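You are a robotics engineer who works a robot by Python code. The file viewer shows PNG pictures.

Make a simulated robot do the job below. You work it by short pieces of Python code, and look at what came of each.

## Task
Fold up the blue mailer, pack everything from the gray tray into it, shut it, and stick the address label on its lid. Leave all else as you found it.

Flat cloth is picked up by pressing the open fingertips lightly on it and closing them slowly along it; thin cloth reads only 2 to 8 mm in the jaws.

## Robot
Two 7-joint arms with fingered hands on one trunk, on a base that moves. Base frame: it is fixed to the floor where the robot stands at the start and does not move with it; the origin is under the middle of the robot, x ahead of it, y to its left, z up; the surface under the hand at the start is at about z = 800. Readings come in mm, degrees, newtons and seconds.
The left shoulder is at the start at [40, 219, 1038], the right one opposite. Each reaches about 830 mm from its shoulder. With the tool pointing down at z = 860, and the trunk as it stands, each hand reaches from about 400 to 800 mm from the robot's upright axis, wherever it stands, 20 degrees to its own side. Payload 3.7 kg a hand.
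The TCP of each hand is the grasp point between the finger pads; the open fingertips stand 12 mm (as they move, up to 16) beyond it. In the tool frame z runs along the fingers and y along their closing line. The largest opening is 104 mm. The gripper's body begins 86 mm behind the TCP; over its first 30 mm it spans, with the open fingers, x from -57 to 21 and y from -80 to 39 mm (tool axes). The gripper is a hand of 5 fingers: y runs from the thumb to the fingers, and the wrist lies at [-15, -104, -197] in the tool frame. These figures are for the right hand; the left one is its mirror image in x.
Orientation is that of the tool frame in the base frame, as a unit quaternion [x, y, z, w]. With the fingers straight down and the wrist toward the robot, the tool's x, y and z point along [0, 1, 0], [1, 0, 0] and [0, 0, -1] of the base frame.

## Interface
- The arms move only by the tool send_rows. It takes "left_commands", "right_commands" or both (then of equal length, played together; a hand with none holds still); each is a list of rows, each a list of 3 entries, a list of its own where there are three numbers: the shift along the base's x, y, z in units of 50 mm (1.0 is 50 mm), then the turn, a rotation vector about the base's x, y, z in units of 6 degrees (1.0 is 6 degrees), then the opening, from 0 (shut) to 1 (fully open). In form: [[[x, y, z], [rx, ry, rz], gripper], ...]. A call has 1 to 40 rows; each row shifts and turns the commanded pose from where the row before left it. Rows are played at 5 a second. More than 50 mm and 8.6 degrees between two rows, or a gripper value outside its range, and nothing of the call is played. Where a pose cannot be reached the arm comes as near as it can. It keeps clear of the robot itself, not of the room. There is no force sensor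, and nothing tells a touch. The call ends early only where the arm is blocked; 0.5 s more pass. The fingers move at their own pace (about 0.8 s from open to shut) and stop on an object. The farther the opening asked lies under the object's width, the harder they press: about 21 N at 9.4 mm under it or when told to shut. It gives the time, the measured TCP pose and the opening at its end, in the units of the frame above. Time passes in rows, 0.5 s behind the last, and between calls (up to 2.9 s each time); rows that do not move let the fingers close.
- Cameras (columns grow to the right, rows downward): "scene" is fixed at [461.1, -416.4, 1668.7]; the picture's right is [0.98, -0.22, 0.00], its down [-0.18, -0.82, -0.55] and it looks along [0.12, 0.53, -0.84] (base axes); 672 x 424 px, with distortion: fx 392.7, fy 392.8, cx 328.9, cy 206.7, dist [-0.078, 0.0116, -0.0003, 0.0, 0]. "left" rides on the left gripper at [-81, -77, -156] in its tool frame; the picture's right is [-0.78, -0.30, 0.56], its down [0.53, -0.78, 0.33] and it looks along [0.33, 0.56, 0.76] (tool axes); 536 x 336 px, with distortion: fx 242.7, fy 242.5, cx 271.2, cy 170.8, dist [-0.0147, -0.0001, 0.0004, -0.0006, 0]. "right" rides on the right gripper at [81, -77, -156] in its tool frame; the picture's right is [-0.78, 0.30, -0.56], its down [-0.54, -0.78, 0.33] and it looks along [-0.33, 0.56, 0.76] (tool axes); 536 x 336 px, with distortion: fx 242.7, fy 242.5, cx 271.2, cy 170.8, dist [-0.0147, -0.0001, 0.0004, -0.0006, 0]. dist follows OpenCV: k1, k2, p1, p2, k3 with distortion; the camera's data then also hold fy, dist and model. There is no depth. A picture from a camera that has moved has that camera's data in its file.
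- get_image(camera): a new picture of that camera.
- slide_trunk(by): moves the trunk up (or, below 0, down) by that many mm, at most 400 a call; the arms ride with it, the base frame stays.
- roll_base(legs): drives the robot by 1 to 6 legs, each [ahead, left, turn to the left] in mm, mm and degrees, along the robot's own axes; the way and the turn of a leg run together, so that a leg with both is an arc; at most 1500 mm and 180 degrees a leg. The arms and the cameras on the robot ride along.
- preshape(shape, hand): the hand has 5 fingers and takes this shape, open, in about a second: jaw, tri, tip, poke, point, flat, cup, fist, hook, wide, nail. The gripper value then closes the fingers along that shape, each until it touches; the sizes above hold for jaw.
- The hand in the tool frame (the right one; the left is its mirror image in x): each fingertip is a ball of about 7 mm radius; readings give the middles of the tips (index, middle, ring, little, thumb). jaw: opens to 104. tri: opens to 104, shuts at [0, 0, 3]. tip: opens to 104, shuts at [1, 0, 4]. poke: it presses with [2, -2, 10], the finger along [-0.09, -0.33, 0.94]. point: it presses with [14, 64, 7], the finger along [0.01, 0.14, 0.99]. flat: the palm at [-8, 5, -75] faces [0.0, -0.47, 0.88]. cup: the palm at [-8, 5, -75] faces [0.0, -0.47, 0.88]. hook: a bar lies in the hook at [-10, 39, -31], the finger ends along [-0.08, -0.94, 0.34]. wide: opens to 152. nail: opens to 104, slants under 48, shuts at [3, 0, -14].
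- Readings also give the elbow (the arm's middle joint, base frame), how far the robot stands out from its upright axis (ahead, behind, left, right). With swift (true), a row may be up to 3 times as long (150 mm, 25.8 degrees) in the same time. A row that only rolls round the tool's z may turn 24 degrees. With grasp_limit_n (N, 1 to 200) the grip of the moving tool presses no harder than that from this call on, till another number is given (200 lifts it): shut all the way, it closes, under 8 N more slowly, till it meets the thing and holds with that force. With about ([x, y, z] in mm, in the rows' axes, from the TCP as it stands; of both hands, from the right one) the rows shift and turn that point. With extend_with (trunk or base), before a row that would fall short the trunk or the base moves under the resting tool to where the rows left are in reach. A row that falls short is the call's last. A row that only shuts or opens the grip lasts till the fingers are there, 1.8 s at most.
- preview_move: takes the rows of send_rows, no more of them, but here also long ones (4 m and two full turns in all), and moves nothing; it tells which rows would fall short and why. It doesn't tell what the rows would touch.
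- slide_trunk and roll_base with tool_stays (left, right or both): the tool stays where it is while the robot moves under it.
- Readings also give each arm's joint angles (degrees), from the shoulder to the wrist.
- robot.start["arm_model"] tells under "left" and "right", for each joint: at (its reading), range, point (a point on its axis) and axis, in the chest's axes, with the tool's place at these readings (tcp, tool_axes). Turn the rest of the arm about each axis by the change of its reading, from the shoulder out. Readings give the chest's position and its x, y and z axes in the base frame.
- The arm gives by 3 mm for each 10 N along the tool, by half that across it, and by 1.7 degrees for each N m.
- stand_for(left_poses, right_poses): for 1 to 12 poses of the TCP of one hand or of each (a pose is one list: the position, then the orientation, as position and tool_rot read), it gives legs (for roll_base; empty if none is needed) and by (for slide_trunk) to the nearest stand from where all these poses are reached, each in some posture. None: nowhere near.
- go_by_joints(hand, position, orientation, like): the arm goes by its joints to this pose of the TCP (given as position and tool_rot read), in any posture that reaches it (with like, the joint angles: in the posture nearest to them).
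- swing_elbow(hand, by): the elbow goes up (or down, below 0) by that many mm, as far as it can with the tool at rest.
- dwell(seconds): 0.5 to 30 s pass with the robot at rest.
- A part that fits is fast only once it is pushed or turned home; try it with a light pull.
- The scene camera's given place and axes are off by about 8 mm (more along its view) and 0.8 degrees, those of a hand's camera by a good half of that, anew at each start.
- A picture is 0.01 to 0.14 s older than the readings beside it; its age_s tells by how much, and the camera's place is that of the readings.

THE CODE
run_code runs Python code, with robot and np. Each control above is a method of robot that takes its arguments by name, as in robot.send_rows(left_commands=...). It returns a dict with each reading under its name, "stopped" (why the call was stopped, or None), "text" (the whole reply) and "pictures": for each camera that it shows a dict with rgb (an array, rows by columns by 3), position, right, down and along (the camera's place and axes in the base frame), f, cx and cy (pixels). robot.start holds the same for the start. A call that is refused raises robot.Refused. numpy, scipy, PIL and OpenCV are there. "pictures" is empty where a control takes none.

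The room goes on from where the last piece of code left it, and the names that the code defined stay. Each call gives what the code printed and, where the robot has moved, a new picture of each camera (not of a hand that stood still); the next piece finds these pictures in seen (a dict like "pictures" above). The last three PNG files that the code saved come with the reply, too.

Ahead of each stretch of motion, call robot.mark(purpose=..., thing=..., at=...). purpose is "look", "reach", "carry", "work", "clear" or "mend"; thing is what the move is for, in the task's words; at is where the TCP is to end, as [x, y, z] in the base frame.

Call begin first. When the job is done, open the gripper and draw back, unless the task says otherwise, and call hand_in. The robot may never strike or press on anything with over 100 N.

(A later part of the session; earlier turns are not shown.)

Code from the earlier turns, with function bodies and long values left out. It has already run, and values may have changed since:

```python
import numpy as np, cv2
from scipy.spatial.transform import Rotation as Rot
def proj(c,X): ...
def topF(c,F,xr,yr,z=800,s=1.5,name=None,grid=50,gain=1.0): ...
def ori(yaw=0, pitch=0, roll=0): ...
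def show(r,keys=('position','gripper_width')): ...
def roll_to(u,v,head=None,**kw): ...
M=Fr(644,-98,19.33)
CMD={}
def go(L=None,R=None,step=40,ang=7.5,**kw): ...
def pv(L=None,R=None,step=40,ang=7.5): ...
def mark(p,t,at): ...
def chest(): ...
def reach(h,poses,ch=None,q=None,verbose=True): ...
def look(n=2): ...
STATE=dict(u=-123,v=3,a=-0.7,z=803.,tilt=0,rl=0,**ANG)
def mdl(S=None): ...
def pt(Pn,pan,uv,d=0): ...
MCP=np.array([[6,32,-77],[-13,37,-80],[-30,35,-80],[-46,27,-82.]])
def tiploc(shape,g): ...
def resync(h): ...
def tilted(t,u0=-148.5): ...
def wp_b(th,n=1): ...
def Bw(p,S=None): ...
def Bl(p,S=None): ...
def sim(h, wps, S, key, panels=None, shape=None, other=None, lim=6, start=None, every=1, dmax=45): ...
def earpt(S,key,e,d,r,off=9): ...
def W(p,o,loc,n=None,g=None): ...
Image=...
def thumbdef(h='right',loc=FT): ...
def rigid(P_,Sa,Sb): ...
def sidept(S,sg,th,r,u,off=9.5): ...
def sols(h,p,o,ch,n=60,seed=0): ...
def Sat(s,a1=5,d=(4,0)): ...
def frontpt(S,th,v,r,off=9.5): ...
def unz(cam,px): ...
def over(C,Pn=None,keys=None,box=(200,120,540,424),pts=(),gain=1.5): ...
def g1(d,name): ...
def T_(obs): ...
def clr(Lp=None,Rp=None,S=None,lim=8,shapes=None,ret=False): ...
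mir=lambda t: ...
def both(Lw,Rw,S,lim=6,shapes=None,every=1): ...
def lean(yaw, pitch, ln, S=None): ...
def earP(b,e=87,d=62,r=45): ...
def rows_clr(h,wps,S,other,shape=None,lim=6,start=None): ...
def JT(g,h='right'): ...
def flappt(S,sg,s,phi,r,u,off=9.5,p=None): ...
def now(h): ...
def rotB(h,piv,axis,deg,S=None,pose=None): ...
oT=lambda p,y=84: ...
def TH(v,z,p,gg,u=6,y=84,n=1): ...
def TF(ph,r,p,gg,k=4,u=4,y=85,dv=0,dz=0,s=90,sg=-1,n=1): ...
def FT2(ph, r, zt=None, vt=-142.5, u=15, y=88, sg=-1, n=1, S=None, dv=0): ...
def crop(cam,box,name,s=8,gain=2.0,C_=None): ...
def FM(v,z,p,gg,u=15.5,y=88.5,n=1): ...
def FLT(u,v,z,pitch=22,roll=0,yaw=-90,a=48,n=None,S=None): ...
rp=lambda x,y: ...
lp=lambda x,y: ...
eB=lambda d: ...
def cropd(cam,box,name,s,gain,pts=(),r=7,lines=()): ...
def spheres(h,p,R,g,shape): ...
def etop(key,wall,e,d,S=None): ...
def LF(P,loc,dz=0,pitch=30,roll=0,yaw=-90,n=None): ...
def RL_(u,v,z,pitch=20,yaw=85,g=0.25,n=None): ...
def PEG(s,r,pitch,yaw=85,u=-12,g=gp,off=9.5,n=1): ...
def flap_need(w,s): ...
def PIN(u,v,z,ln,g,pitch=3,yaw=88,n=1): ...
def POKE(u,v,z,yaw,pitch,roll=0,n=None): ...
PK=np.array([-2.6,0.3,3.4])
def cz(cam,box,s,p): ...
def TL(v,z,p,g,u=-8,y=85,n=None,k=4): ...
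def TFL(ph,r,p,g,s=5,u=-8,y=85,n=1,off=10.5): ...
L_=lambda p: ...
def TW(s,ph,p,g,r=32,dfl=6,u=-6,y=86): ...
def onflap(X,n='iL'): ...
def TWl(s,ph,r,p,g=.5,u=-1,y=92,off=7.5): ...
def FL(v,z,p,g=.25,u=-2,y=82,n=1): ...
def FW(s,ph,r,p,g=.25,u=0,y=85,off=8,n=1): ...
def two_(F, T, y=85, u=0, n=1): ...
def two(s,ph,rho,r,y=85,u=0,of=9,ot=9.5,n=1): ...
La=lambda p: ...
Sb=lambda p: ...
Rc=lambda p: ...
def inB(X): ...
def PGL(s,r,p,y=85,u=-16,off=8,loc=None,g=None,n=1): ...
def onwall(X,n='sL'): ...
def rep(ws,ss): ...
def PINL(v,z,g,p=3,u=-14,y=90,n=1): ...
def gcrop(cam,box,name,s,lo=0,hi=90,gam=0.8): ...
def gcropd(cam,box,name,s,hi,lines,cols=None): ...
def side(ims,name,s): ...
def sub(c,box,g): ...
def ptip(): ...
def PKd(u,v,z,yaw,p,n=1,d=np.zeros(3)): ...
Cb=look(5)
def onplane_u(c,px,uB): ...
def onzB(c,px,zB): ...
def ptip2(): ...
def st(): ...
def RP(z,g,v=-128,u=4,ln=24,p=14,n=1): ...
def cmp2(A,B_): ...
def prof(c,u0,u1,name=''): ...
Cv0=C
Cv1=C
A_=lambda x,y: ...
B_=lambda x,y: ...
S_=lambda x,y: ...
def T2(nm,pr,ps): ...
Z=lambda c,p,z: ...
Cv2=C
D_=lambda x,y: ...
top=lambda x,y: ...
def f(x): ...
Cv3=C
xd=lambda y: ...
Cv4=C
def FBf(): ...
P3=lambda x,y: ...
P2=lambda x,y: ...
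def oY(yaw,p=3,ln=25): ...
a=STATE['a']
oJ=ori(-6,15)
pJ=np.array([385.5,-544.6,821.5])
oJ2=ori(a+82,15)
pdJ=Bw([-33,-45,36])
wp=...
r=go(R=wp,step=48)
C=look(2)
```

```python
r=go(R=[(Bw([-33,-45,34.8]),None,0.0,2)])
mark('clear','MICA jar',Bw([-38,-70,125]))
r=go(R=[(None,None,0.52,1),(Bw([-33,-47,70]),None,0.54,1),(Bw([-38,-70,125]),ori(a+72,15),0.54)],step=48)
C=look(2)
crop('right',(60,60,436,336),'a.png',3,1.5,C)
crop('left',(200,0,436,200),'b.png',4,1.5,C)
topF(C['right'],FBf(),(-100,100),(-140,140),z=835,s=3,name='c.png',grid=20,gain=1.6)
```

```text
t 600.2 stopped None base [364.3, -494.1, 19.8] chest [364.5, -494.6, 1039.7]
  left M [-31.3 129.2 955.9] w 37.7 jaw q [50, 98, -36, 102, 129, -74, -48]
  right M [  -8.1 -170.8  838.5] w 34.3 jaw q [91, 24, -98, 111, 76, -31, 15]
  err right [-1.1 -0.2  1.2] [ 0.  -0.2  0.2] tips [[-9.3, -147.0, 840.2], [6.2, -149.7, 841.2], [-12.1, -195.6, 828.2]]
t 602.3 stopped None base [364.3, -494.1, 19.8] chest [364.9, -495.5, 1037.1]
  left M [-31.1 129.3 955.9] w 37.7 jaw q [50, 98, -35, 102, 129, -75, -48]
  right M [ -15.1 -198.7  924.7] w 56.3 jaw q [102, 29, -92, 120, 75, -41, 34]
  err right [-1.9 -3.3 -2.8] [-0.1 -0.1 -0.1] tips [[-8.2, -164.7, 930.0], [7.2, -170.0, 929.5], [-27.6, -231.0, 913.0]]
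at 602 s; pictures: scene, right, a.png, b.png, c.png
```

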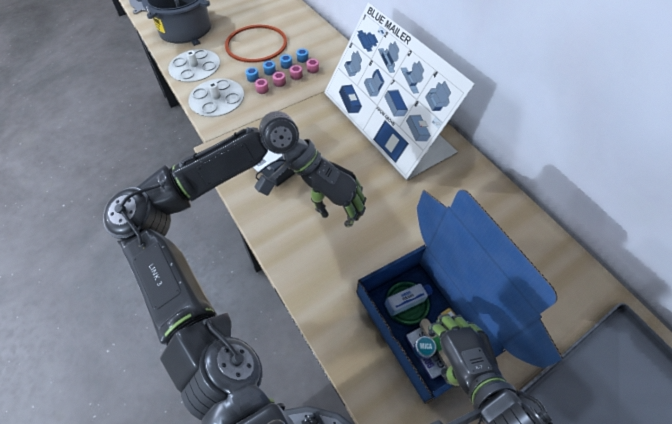

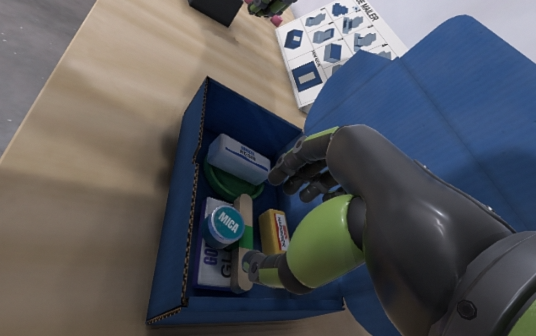

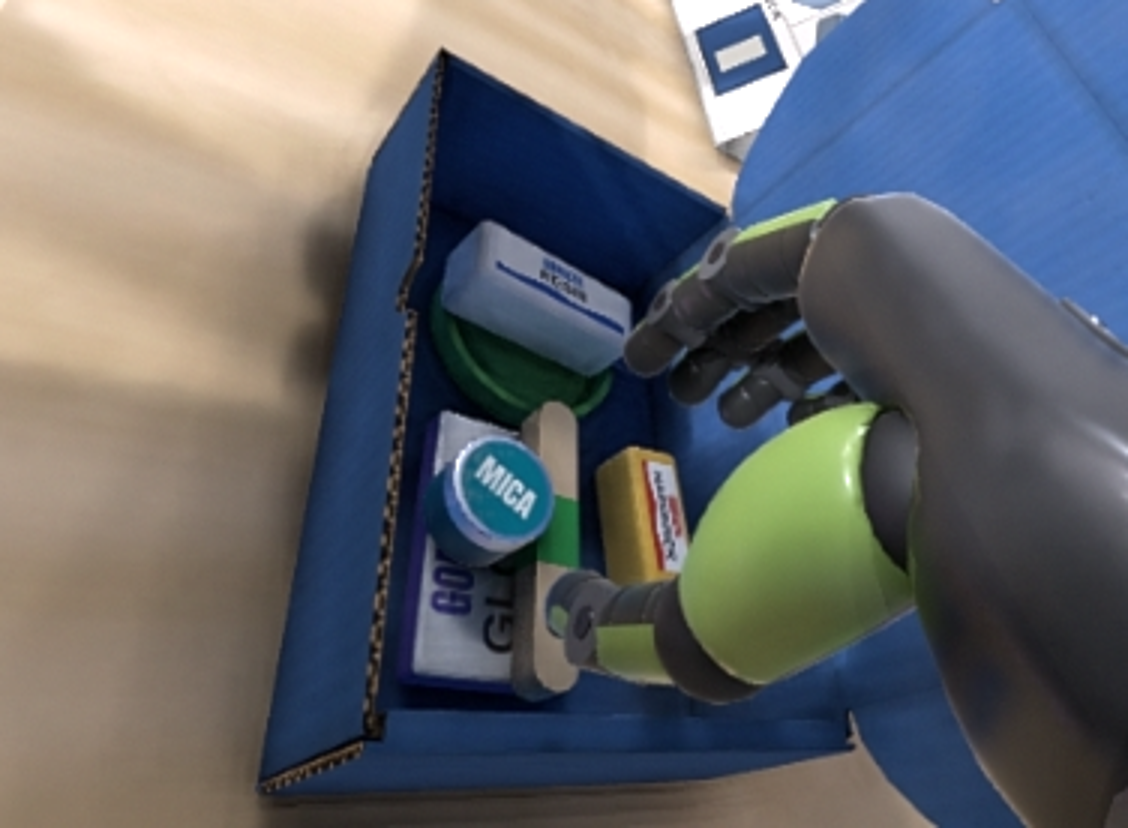

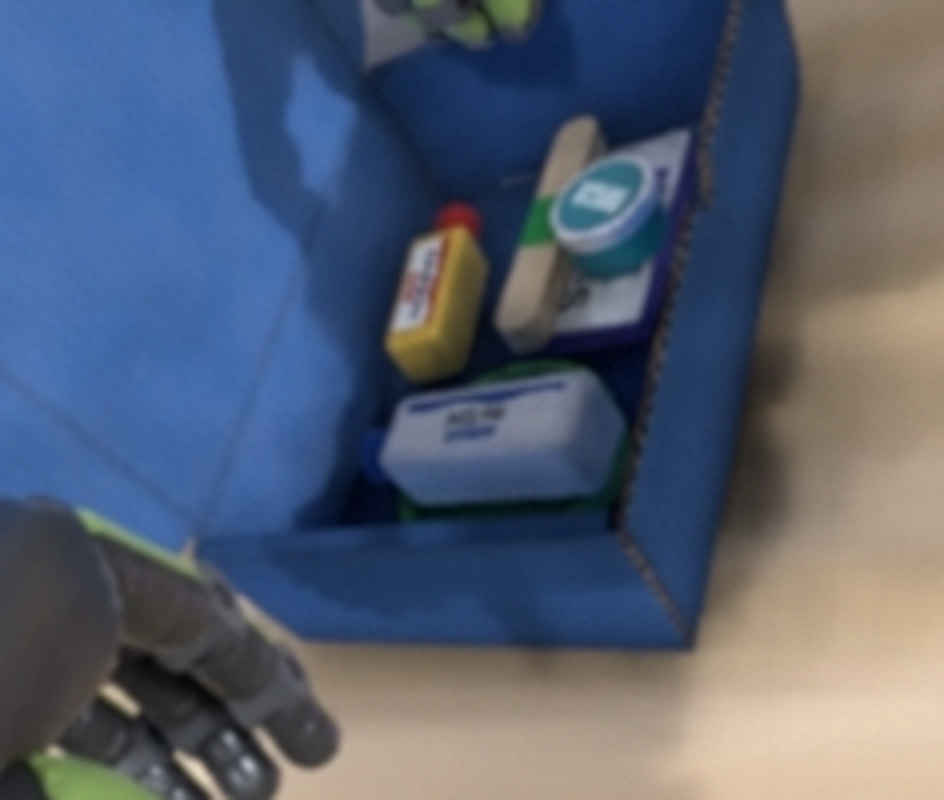

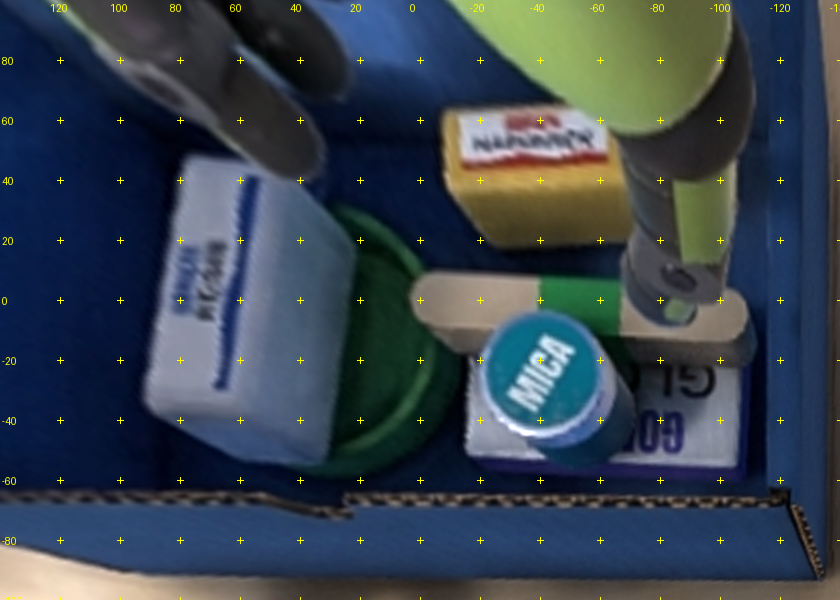

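```python
import types
def cams_in(o,path,depth=0):
    if isinstance(o,dict):
        if 'rgb' in o and 'position' in o: yield path,o
        elif depth<3:
            for k,v in list(o.items()): yield from cams_in(v,f'{path}[{k!r}]',depth+1)
    elif isinstance(o,(list,tuple)) and depth<2 and len(o)<50:
        for i,v in enumerate(o): yield from cams_in(v,f'{path}[{i}]',depth+1)
ALL=[]
for k,v in list(globals().items()):
    if k.startswith('__') or k=='ALL': continue
    ALL+=list(cams_in(v,k))
tp=np.array([[130,-600,804],[250,-600,804],[400,-615,804],[250,-500,804]])
for p,c in ALL:
    try:
        uv=np.array(proj(c,M.w(tp))); h,w=c['rgb'].shape[:2]
        ok=(uv[:,0]>0)&(uv[:,0]<w)&(uv[:,1]>0)&(uv[:,1]<h)
        if ok[:3].any(): print(p,M.l(np.array(c['position'])).round(),ok,uv.round().tolist())
    except Exception as e: print(p,'err',e)
```

```text
OBS[1][1] [-206.  165. 1222.] [ True  True  True  True] [[390.0, 177.0], [384.0, 147.0], [380.0, 115.0], [367.0, 138.0]]
OBS[2][1] [-140.  -16. 1221.] [ True  True  True  True] [[380.0, 257.0], [382.0, 219.0], [386.0, 181.0], [360.0, 203.0]]
R3 [-235.  -15.  981.] [ True  True  True  True] [[490.0, 240.0], [483.0, 196.0], [477.0, 157.0], [462.0, 171.0]]
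R4 [-238.  -19.  940.] [ True  True  True  True] [[492.0, 245.0], [475.0, 201.0], [463.0, 165.0], [453.0, 177.0]]
R5 [-246.  -19.  946.] [ True  True  True  True] [[471.0, 253.0], [453.0, 212.0], [439.0, 177.0], [430.0, 190.0]]
R6 [-203. -170.  974.] [ True  True  True  True] [[458.0, 179.0], [454.0, 133.0], [453.0, 94.0], [428.0, 103.0]]
Cpress['right'] [-182.   46.  978.] [ True  True  True  True] [[510.0, 290.0], [499.0, 240.0], [491.0, 195.0], [478.0, 216.0]]
Cpress['left'] [-161.  159.  955.] [False False  True  True] [[184.0, -40.0], [156.0, -8.0], [127.0, 22.0], [150.0, 13.0]]
c [ 176. -411.  969.] [ True  True  True  True] [[347.0, 316.0], [328.0, 185.0], [321.0, 78.0], [244.0, 170.0]]
C0['left'] [-213.  179.  975.] [ True  True  True  True] [[140.0, 53.0], [117.0, 80.0], [92.0, 108.0], [113.0, 99.0]]
Ca['left'] [-51.  94. 978.] [ True  True  True  True] [[169.0, 40.0], [141.0, 73.0], [110.0, 107.0], [140.0, 93.0]]
Cs[0]['left'] [-274.   90.  916.] [False  True  True  True] [[218.0, -1.0], [189.0, 21.0], [162.0, 41.0], [176.0, 40.0]]
Cs[1]['left'] [-274.   89.  916.] [False  True  True  True] [[218.0, -1.0], [189.0, 21.0], [162.0, 41.0], [176.0, 40.0]]
Cs[2]['left'] [-274.   88.  917.] [ True  True  True  True] [[218.0, 0.0], [189.0, 22.0], [162.0, 42.0], [176.0, 41.0]]
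Cs[3]['left'] [-274.   88.  917.] [False  True  True  True] [[218.0, -0.0], [189.0, 22.0], [162.0, 41.0], [176.0, 41.0]]
Cs[4]['left'] [-274.   88.  917.] [ True  True  True  True] [[218.0, 0.0], [189.0, 22.0], [163.0, 42.0], [176.0, 41.0]]
Cb['left'] [-170.   25. 1080.] [ True  True  True  True] [[276.0, 69.0], [245.0, 88.0], [215.0, 105.0], [239.0, 110.0]]
C_['left'] [-302.  101. 1079.] [ True  True  True  True] [[245.0, 77.0], [221.0, 94.0], [197.0, 109.0], [214.0, 113.0]]
Copen['left'] [-215. -195.  995.] [ True  True  True  True] [[353.0, 108.0], [315.0, 120.0], [285.0, 128.0], [294.0, 147.0]]
Cpre['left'] [-213. -196.  997.] [ True  True  True  True] [[353.0, 109.0], [315.0, 122.0], [285.0, 129.0], [294.0, 148.0]]
C1['left'] [-50. 101. 973.] [ True  True  True  True] [[167.0, 36.0], [139.0, 70.0], [108.0, 104.0], [138.0, 89.0]]
C2['left'] [-216. -184.  978.] [ True  True  True  True] [[351.0, 103.0], [314.0, 117.0], [284.0, 126.0], [293.0, 142.0]]
Cv0['right'] [-168. -325. 1118.] [False  True  True  True] [[357.0, 343.0], [380.0, 296.0], [402.0, 261.0], [353.0, 252.0]]
Cv1['right'] [  -7. -520. 1119.] [ True  True  True  True] [[224.0, 301.0], [281.0, 252.0], [329.0, 220.0], [251.0, 198.0]]
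cr [  -7. -520. 1119.] [ True  True  True  True] [[224.0, 301.0], [281.0, 252.0], [329.0, 220.0], [251.0, 198.0]]
Cv2['right'] [ 170. -416. 1025.] [ True  True  True  True] [[300.0, 304.0], [291.0, 193.0], [291.0, 97.0], [213.0, 182.0]]
c2 [ 170. -416. 1025.] [ True  True  True  True] [[300.0, 304.0], [291.0, 193.0], [291.0, 97.0], [213.0, 182.0]]
c1 [  -7. -520. 1119.] [ True  True  True  True] [[224.0, 301.0], [281.0, 252.0], [329.0, 220.0], [251.0, 198.0]]
Cv3['right'] [ 176. -411.  969.] [ True  True  True  True] [[347.0, 316.0], [328.0, 185.0], [321.0, 78.0], [244.0, 170.0]]
Cv4['right'] [ 265. -351.  995.] [False False  True  True] [[366.0, 520.0], [360.0, 341.0], [362.0, 208.0], [283.0, 334.0]]
c3 [ 176. -411.  969.] [ True  True  True  True] [[347.0, 316.0], [328.0, 185.0], [321.0, 78.0], [244.0, 170.0]]
Cv5['right'] [ 285. -468.  953.] [False False  True False] [[nan, nan], [149.0, 374.0], [243.0, 183.0], [-83.0, 352.0]]
Cj['right'] [ 284. -343.  983.] [False False  True False] [[nan, nan], [384.0, 493.0], [349.0, 294.0], [286.0, 516.0]]
at 602 s; pictures: none, as the robot has not moved
```

```python
ims=[topF(c_,M,(60,480),(-680,-330),z=808,s=1.2,grid=100,gain=1.3) for c_ in (Cb['left'],Cv0['right'],Cv1['right'],Cv2['right'],Cv3['right'],Cv4['right'])]
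w,h=ims[0].size; I=Image.new('RGB',(w*3,h*2))
for i,im in enumerate(ims): I.paste(im,((i%3)*w,(i//3)*h))
I.save('a.png')
```

```text
at 602 s; pictures: a.png
```

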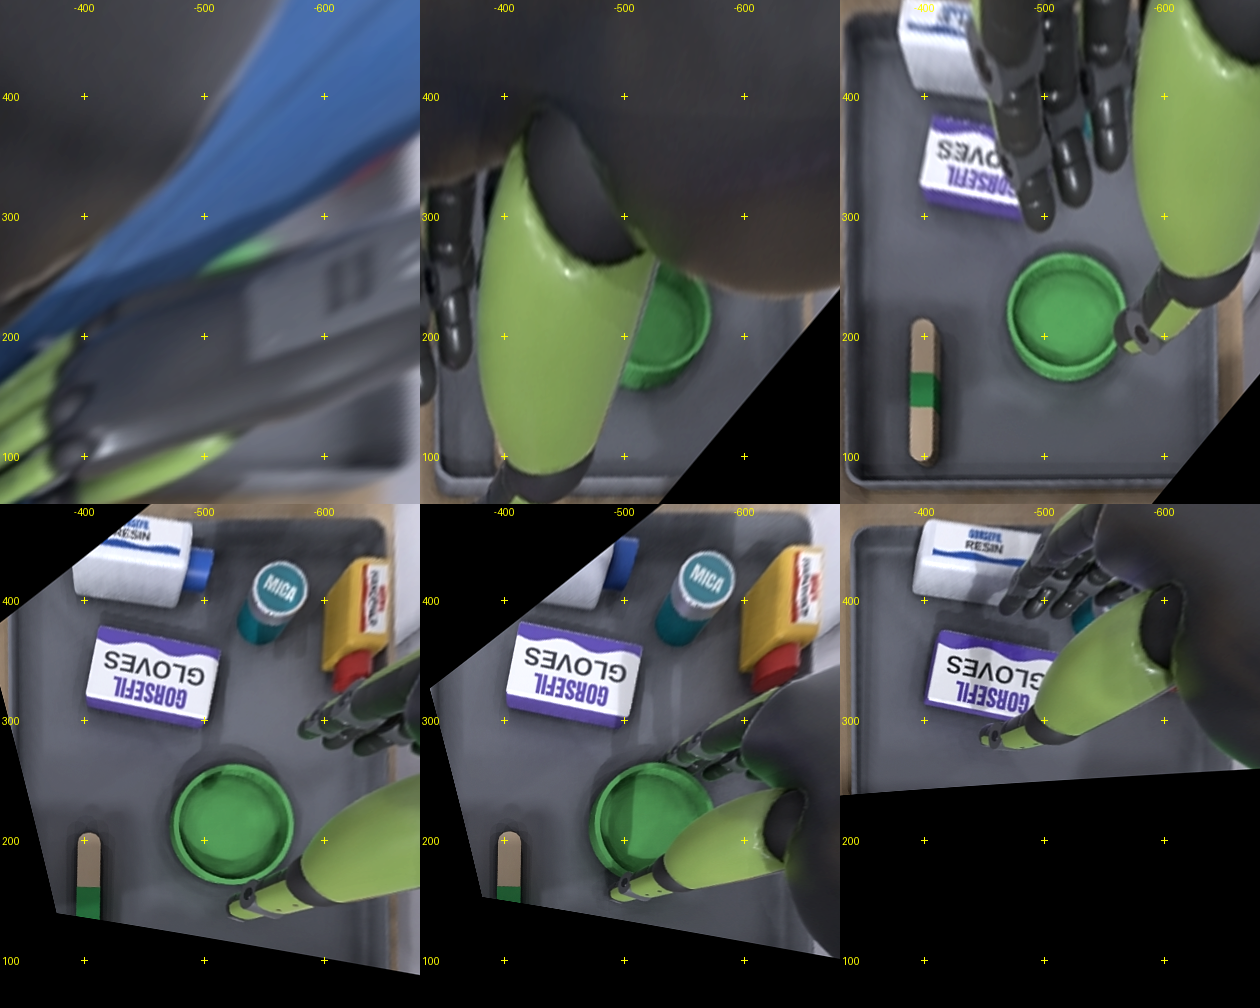

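```python
print(STATE)
for sh in ('flat','poke'):
    try: print(sh,np.round(tiploc(sh,1),1),np.round(tiploc(sh,0),1))
    except Exception as e: print(sh,e)
print(MCP,PK)
over(C)
```

```text
{'u': 28.049481385533877, 'v': -127.30833792512794, 'a': -2.7250444427661056, 'z': 801, 'tilt': 0, 'rl': 0, 'f': 90.32102279437598, 'b': 87.50998918075933, 'lid': 2.185360909322412, 'tuck': 0, 'dL': -1.5415951008929483, 'dR': 0.1121068933613714, 'eFL': 91.62810143608782, 'eFR': 90, 'eBL': 88.25053448377844, 'eBR': 90, 'sL': 89.5, 'sR': 90, 'iL': 180, 'iR': 180, 'pR': 60}
flat [[ 12.   96.8 -24.8]
 [-11.1 106.6 -19.8]
 [-32.7  96.6 -23.7]
 [-55.2  75.3 -36.2]
 [ 39.8  57.8 -47.1]] [[ 12.   96.8 -24.8]
 [-11.1 106.6 -19.8]
 [-32.7  96.6 -23.7]
 [-55.2  75.3 -36.2]
 [ 39.8  57.8 -47.1]]
poke [[  2.7   6.1   6. ]
 [ -9.1  -2.9 -42.1]
 [-24.7  -6.6 -51.5]
 [-39.4  -8.9 -55.2]
 [ 10.6   0.1 -38.6]] [[  2.7   6.1   6. ]
 [ -9.1  -2.9 -42.1]
 [-24.7  -6.6 -51.5]
 [-39.4  -8.9 -55.2]
 [ 10.6   0.1 -38.6]]
[[  6.  32. -77.]
 [-13.  37. -80.]
 [-30.  35. -80.]
 [-46.  27. -82.]] [-2.6  0.3  3.4]
at 602 s; pictures: a.png, b.png, c.png
```

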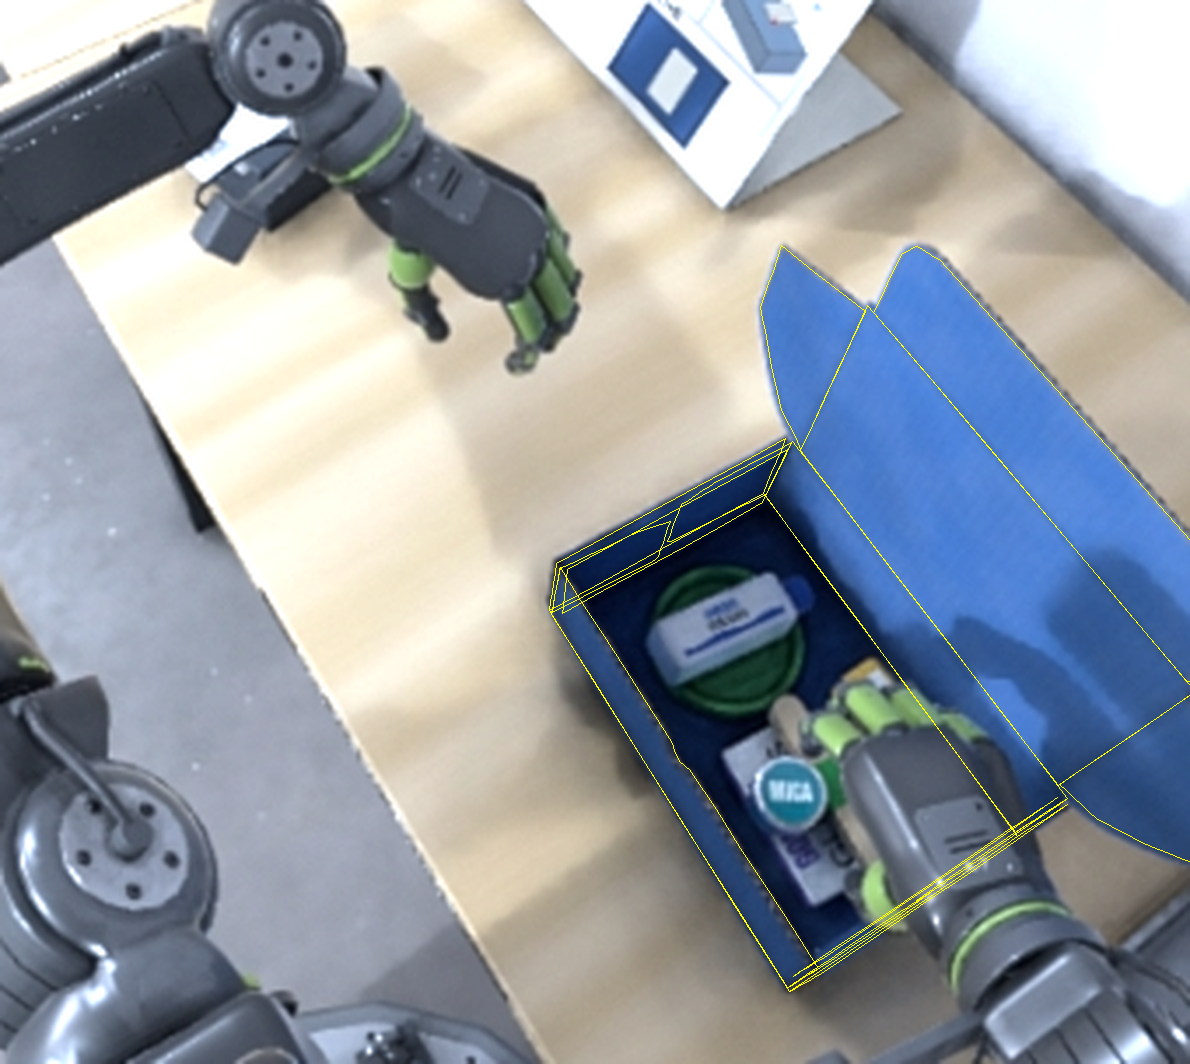

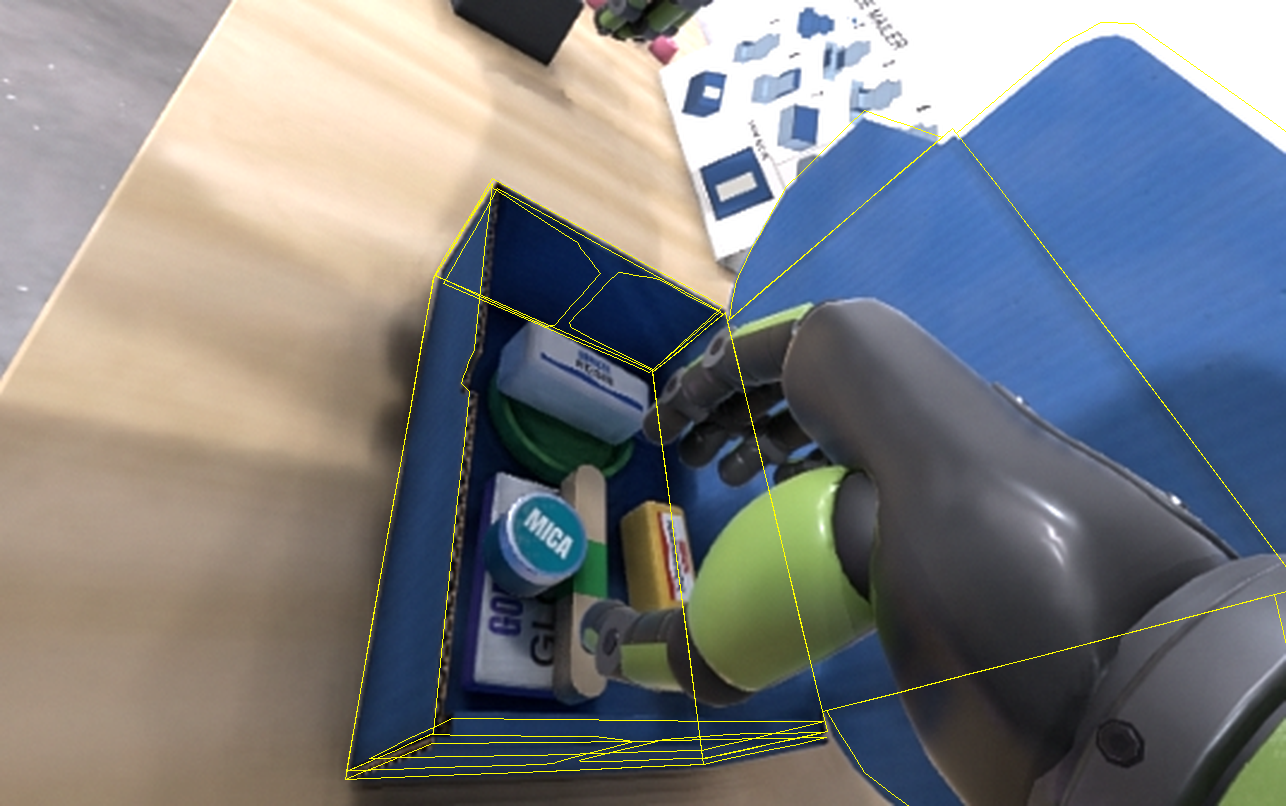

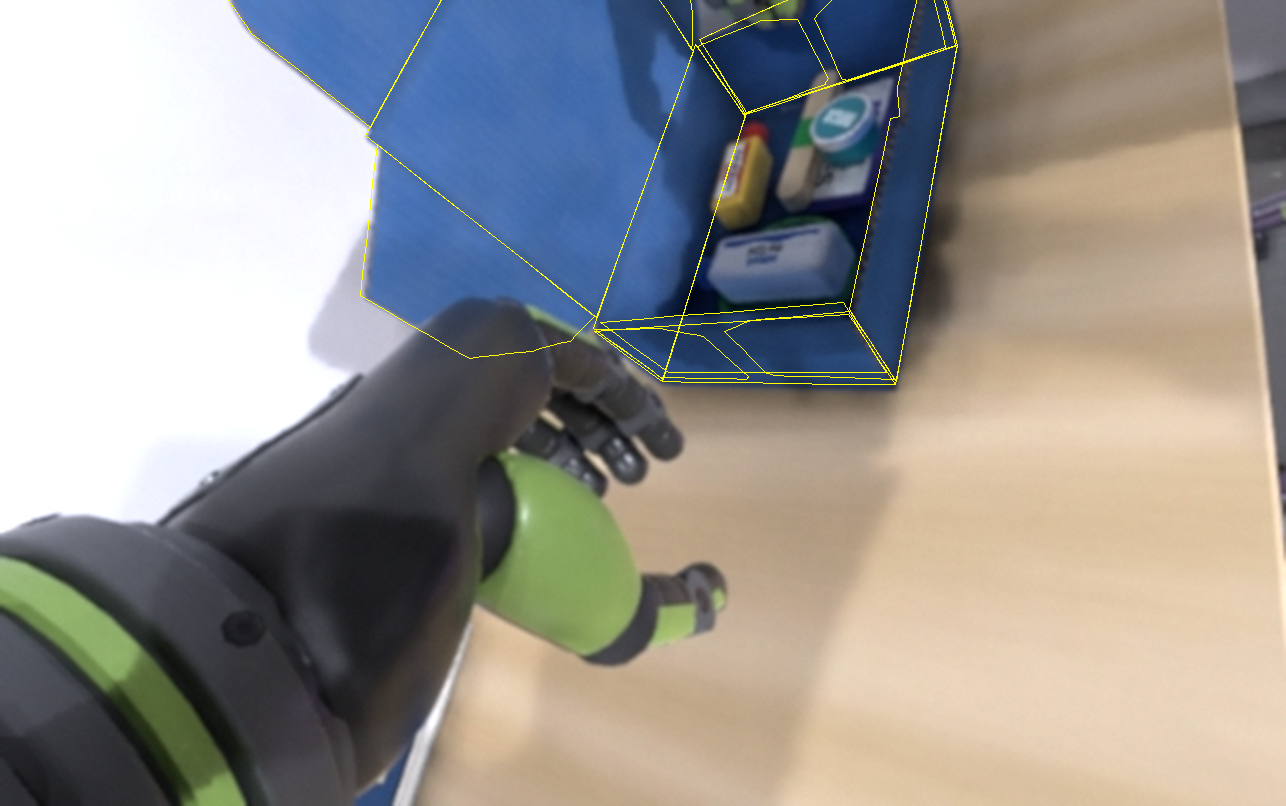

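```python
def SS(**kw): S=dict(STATE); S.update(kw); return S
RB=lambda: Rot.from_euler('z',STATE['a'],degrees=True).as_matrix()
FD=np.array([0,0.76,0.65]); FD/=np.linalg.norm(FD); FN=np.array([0,-FD[2],FD[1]])
MT={'right':np.array([-11.1,106.6,-19.8]),'left':np.array([11.1,106.6,-19.8])}
def padR(fB,nB):
    f=np.array(fB,float); f/=np.linalg.norm(f); n=np.array(nB,float); n-=f*(n@f); n/=np.linalg.norm(n)
    A=np.stack([FD,FN,np.cross(FD,FN)],1); B_=np.stack([f,n,np.cross(f,n)],1)
    return RB()@B_@A.T
def sideR(h,al,dn=0):
    s=1 if h=='right' else -1; al=np.radians(al); dn=np.radians(dn)
    return padR([np.cos(al)*np.cos(dn),s*np.sin(al)*np.cos(dn),-np.sin(dn)],[-np.sin(al),s*np.cos(al),0])
def PAD(h,tipB,R,n=None):
    p=Bw(tipB)-R@MT[h]
    return (p,R,1.0) if n is None else (p,R,1.0,n)
def TK(th,pitch,lid=None,d=55,g=0.0):
    S=SS(tuck=th) if lid is None else SS(tuck=th,lid=lid)
    return (pt(mdl(S),'tuck',(330+d,0),0),ori(STATE['a'],pitch),g)
for U in (-540,-570):
    ch=[U,-101,1037]; print('---',U)
    P=[TK(0,20,d=95),TK(0,10),TK(40,45),TK(80,78),TK(110,96)]
    o=reach('right',[(p[0],p[1]) for p in P],ch=ch)
    for h,s in (('right',-1),('left',1)):
        P=[PAD(h,[110,s*200,205],sideR(h,35)),PAD(h,[30,s*128,205],sideR(h,35)),PAD(h,[-37,s*126,115],sideR(h,35))]
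        o2=reach(h,[(p[0],p[1]) for p in P],ch=ch,q=o[-1][0] if h=='right' else None)
```

```text
--- -540
right [118, -132, 1140]  [116, 9, -85, 59, 62, -77, 54] ok 0 0 elb [-219, -351, 1180] wr [-48, -139, 1290]
right [118, -132, 1100]  [111, 5, -78, 51, 63, -82, 47] ok 0 0 elb [-207, -332, 1157] wr [-20, -140, 1277]
right [83, -130, 1088]  [103, 21, -85, 98, 23, -83, 81] ok 0 0 elb [-206, -415, 1108] wr [-131, -135, 1153]
right [64, -129, 1055]  [80, 22, -87, 106, -34, -86, 90] ok 0 0 elb [-205, -422, 986] wr [-152, -134, 994]
right [66, -129, 1027]  [61, 19, -78, 94, -71, -76, 99] ok 0 0 elb [-231, -407, 894] wr [-120, -135, 902]
right [26, -297, 1019]  [102, 67, -111, 99, 40, 18, 142] ok 0 0 elb [-364, -607, 1058] wr [-106, -478, 1004]
right [-51, -222, 1019]  [49, 67, -49, 122, 56, -11, 112] ok 0 0 elb [-387, -607, 957] wr [-182, -402, 1004]
right [-118, -216, 929]  [8, 62, -24, 131, 43, -8, 106] ok 0 0 elb [-461, -598, 886] wr [-249, -397, 914]
left [42, 42, 1019]  [49, 48, -35, 94, 112, -31, 45] ok 0 0 elb [-325, 346, 905] wr [-72, 234, 1004]
left [-41, -26, 1019]  [46, 54, -42, 118, 73, -19, 89] ok 0 0 elb [-349, 367, 914] wr [-155, 166, 1004]
left [-108, -25, 929]  [21, 57, -35, 127, 61, -10, 89] ok 0 0 elb [-422, 378, 875] wr [-222, 167, 914]
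--- -570
right [118, -132, 1140]  [115, 4, -84, 47, 62, -73, 48] ok 0 0 elb [-245, -324, 1175] wr [-48, -139, 1290]
right [118, -132, 1100]  [111, -1, -76, 36, 62, -78, 39] ok 0 0 elb [-237, -295, 1154] wr [-20, -140, 1277]
right [83, -130, 1088]  [101, 19, -83, 91, 21, -78, 77] ok 0 0 elb [-230, -405, 1096] wr [-131, -135, 1153]
right [64, -129, 1055]  [78, 21, -83, 99, -35, -79, 90] ok 0 0 elb [-234, -415, 976] wr [-152, -134, 994]
right [66, -129, 1027]  [62, 17, -76, 87, -72, -72, 103] ok 0 0 elb [-257, -395, 896] wr [-120, -135, 902]
right [26, -297, 1019]  [103, 62, -115, 92, 42, 21, 142] ok 0 0 elb [-368, -592, 1067] wr [-106, -478, 1004]
right [-51, -222, 1019]  [61, 65, -62, 116, 61, -7, 109] ok 0 0 elb [-396, -601, 974] wr [-182, -402, 1004]
right [-118, -216, 929]  [19, 62, -33, 125, 48, -6, 104] ok 0 0 elb [-464, -596, 892] wr [-249, -397, 914]
left [42, 42, 1019]  [51, 42, -33, 86, 111, -36, 42] ok 0 0 elb [-332, 322, 899] wr [-72, 234, 1004]
left [-41, -26, 1019]  [46, 48, -39, 111, 81, -23, 78] ok 0 0 elb [-361, 346, 897] wr [-155, 166, 1004]
left [-108, -25, 929]  [26, 55, -38, 121, 75, -11, 75] ok 0 0 elb [-432, 369, 871] wr [-222, 167, 914]
at 602 s; pictures: none, as the robot has not moved
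```

```python
mark('reach','blue mailer lid',[-175,-15,925])
r=roll_to(-555,-100,-2.7)
resync('left');resync('right')
print(M.l([*r['robot x, y, heading'][:2],0]) if 'robot x, y, heading' in r else r.keys(), chest()[0])
print({k:[j['range'] for j in v['joints']] if isinstance(v,dict) and 'joints' in v else None for k,v in robot.start['arm_model'].items()})
C=look(2); over(C,box=(240,120,580,424))
```

```text
t 604.5 stopped None base [151.9, -381.5, -2.6] chest [153.0, -375.3, 1037.6]
  left M [-63.3 143.8 956.6] w 37.7 jaw q [50, 98, -35, 102, 129, -75, -48]
  right M [-170.4 -163.7  925.7] w 56.3 jaw q [102, 29, -92, 120, 75, -41, 33]
robot M [-558.2 -104.6    0. ] -21.93
[-558.20013883 -104.62917857    0.        ] [-555.10989546  -99.14279579 1037.6       ]
{'left': None, 'right': None}
at 605 s; pictures: scene, right, left, a.png, b.png, c.png
```

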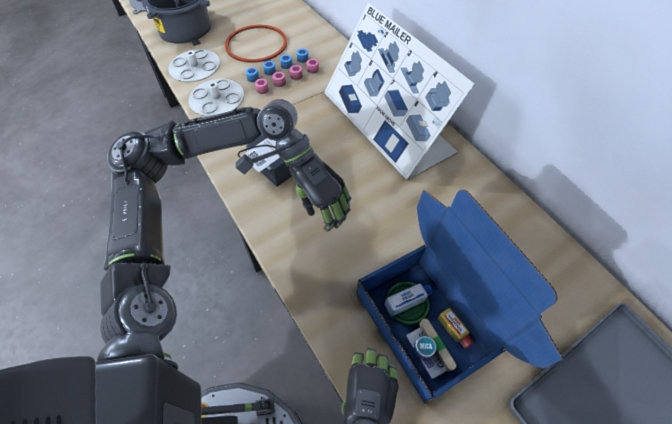

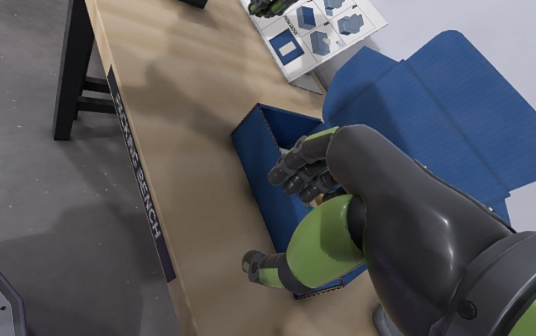

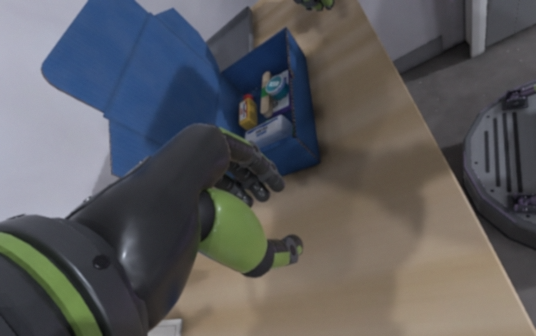

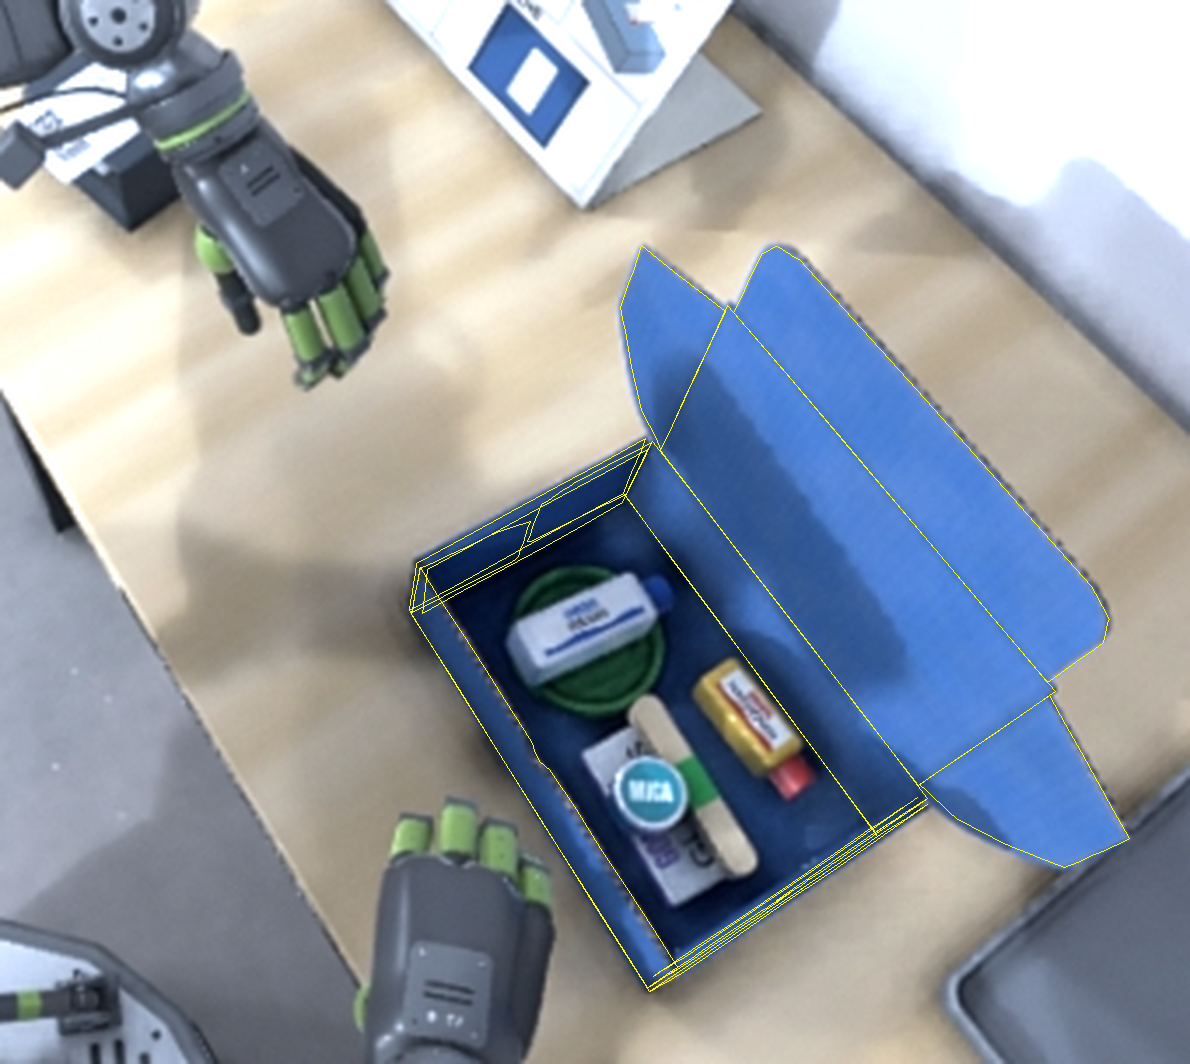

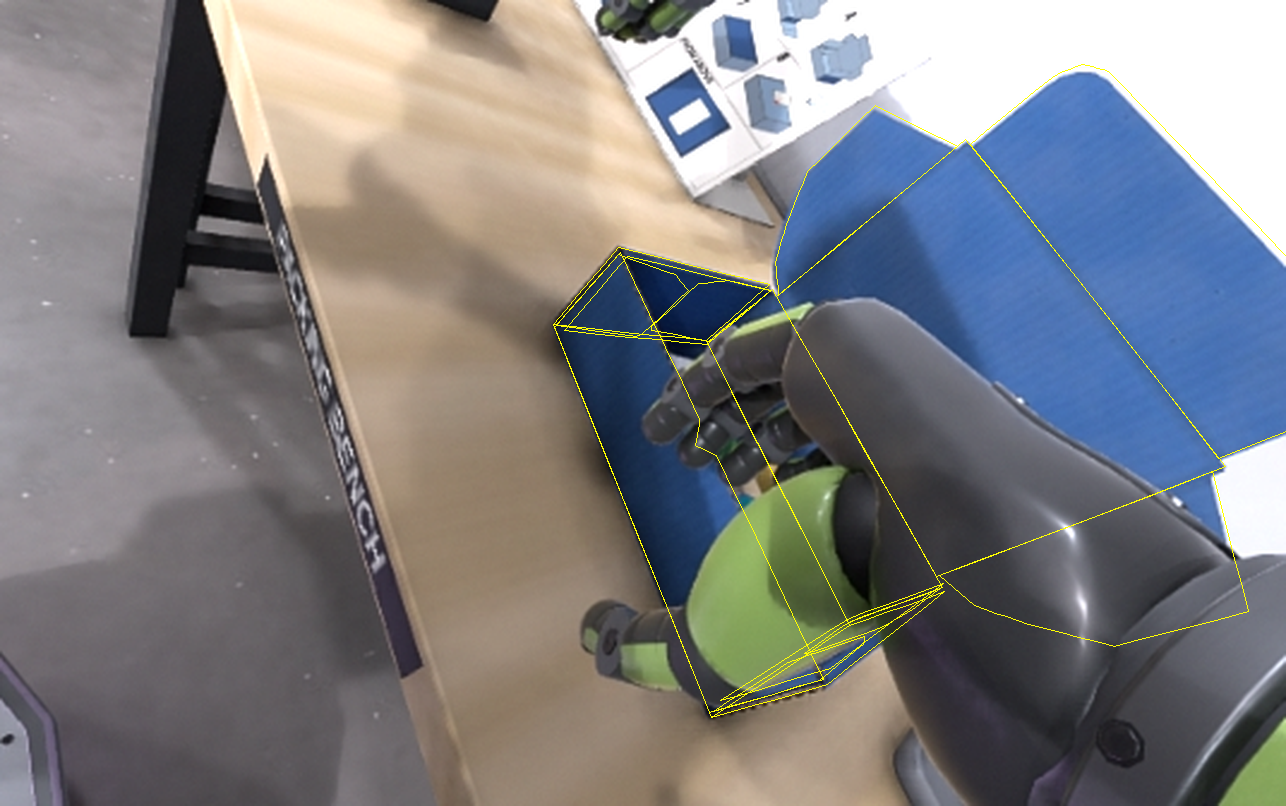

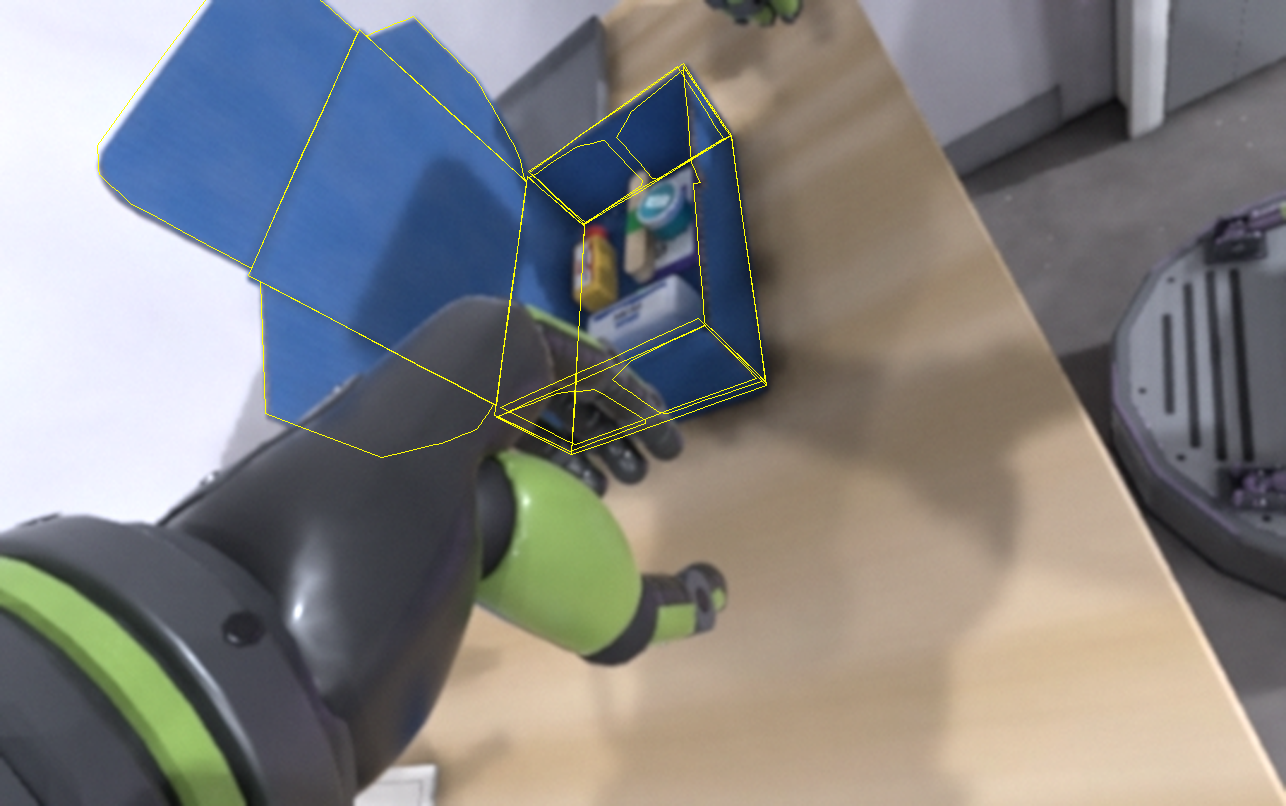

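```python
am=robot.start['arm_model']; print({h:[j['range'] for j in am[h]] if isinstance(am[h],list) else list(am[h].keys()) for h in ('left','right')} )
P=[TK(0,15,d=95),TK(0,8),TK(40,45),TK(80,78),TK(110,96)]
o=reach('left',[(p[0],p[1]) for p in P])
for h,s in (('right',-1),('left',1)):
    P=[PAD(h,[110,s*200,205],sideR(h,38)),PAD(h,[30,s*128,205],sideR(h,38)),PAD(h,[-37,s*126,115],sideR(h,38))]
    o2=reach(h,[(p[0],p[1]) for p in P],q=o[-1][0] if h=='left' else None)
print(CMD['left'][0],CMD['right'][0])
```

```text
{'left': ['at', 'range', 'point', 'axis', 'slides', 'tcp', 'tool_axes'], 'right': ['at', 'range', 'point', 'axis', 'slides', 'tcp', 'tool_axes']}
left [118, -132, 1140]  [104, 25, -58, 70, 42, -99, 46] ok 0 0 elb [-130, 95, 1117] wr [-33, -109, 1304]
left [118, -132, 1100]  [104, 27, -64, 68, 50, -98, 48] ok 0 0 elb [-130, 101, 1115] wr [-12, -110, 1281]
left [83, -130, 1088]  [94, 41, -73, 110, 18, -93, 73] ok 0 0 elb [-133, 174, 1063] wr [-130, -105, 1153]
left [64, -129, 1055]  [71, 43, -77, 118, -37, -89, 83] ok 0 0 elb [-145, 188, 964] wr [-150, -104, 994]
left [66, -129, 1027]  [53, 39, -68, 106, -71, -79, 94] ok 0 0 elb [-173, 183, 888] wr [-118, -105, 902]
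right [24, -303, 1019]  [67, 22, -51, 66, 128, -41, 25] ok 0 0 elb [-381, -521, 934] wr [-98, -490, 1004]
right [-52, -227, 1019]  [59, 29, -52, 96, 102, -27, 54] ok 0 0 elb [-420, -540, 903] wr [-175, -414, 1004]
right [-119, -222, 929]  [38, 33, -46, 108, 98, -26, 47] ok 0 0 elb [-494, -535, 833] wr [-241, -409, 914]
left [41, 48, 1019]  [112, 94, -117, 104, 8, 21, 168] ok 0 0 elb [-321, 384, 1027] wr [-63, 245, 1004]
left [-43, -20, 1019]  [106, 99, -112, 128, 51, 4, 123] ok 0 0 elb [-345, 392, 1022] wr [-146, 177, 1004]
left [-110, -19, 929]  [105, 105, -133, 135, 77, 17, 79] ok 0 0 elb [-382, 400, 1007] wr [-213, 178, 914]
[-65.17601445 134.7323137  955.75765449] [-166.94339196 -173.33509722  924.7557141 ]
at 605 s; pictures: none, as the robot has not moved
```

```python
mark('mend','blue mailer lid',[-175,-30,925])
r=roll_to(-556,-101,M.a+STATE['a'])
resync('left');resync('right')
print(chest()[0])
ap=TK(0,16,d=96,g=0.5); gp=TK(0,9,g=0.45)
wp=[([-110,-70,1030],ori(45,18),0.5),([10,-118,1135],ori(12,20),0.5),([92,-131,1152],ori(a,18),0.5),ap]
rows_clr('right',wp,STATE,CMD['left'],lim=20)
pv(R=wp+[gp,TK(20,28),TK(40,45),TK(60,62),TK(80,78),TK(110,96)],step=48)
```

```text
t 606.2 stopped None base [154.4, -376.4, 17.1] chest [153.4, -371.5, 1037.7]
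  left M [-170.9  298.7  955.9] w 37.7 jaw q [50, 98, -35, 102, 129, -75, -48]
  right M [-169.7  -27.7  925.7] w 56.3 jaw q [102, 29, -92, 120, 75, -41, 33]
robot M [-554.2 -100.6    0. ] -2.229999999999997
[-553.47461198  -95.68941369 1037.7       ]
0 
1 
2 
3 
4 
5 
6 
7 
8 
9 
10 
11 
12 
28 every row is in reach
right fingertips at the last pose, as now bent (base frame): [[748.0, -194.0, 1062.0], [752.0, -210.0, 1061.0], [754.0, -227.0, 1061.0], [745.0, -245.0, 1061.0], [754.0, -195.0, 991.0]]
at 606 s; pictures: scene, right, left
```

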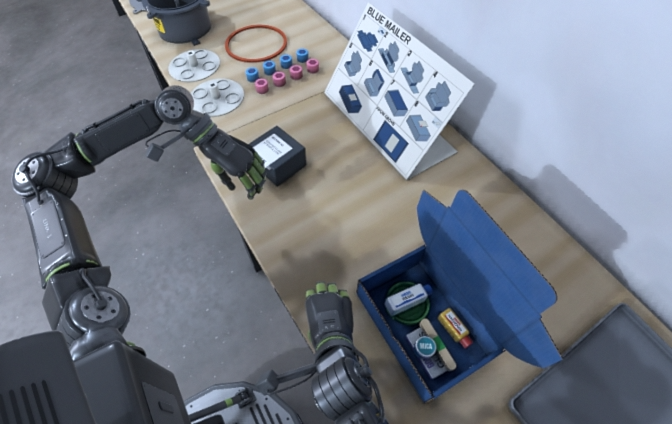

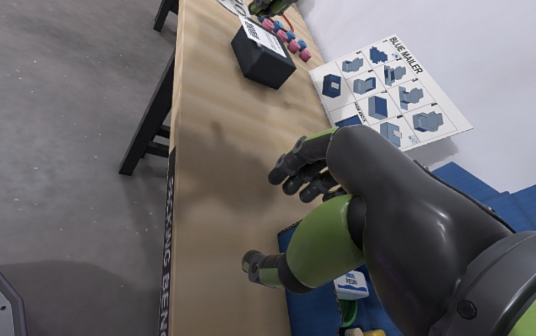

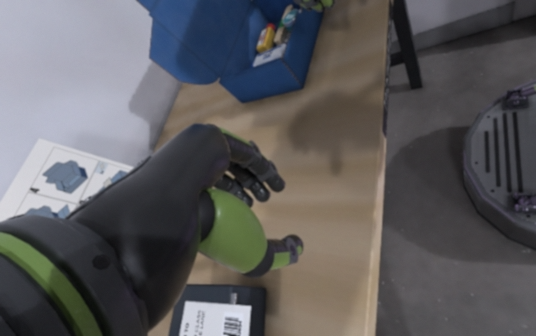

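```python
mark('reach','blue mailer side flap',Bw([95,245,205]))
r=robot.preshape(shape='flat',hand='left'); show(r); CMD['left'][2]=1.0
print(r['left_fingertips'])
Ls=PAD('left',[92,232,205],sideR('left',35))
wl=[Ls]
rows_clr('left',wl,STATE,CMD['right'],shape='flat',lim=25)
pv(L=[(Ls[0],Ls[1],1.0,13)],R=wp,step=48)
```

```text
t 607.1 stopped None base [154.3, -376.4, 17.1] chest [153.4, -371.6, 1037.7]
  left M [-170.9  298.4  955.9] w 0.0 flat q [50, 98, -35, 102, 129, -75, -48]
  right M [-169.8  -27.8  925.6] w 56.3 jaw q [102, 29, -92, 120, 75, -41, 33]
[[-11.1, 90.3, -18.5], [10.9, 98.6, -11.9], [32.5, 93.2, -19.7], [53.2, 72.3, -32.0], [-45.5, 52.9, -45.8]]
0 
1 
2 
3 
4 
5 
6 
7 
8 
9 
10 
11 
12 
13 
13 every row is in reach
left fingertips at the last pose, as now bent (base frame): [[720.0, 32.0, 1033.0], [731.0, 30.0, 1012.0], [723.0, 35.0, 990.0], [700.0, 39.0, 968.0], [673.0, 44.0, 1067.0]]
right fingertips at the last pose, as now bent (base frame): [[831.0, -169.0, 1147.0], [835.0, -185.0, 1147.0], [839.0, -202.0, 1150.0], [841.0, -217.0, 1164.0], [765.0, -191.0, 1129.0]]
at 607 s; pictures: scene, left
```

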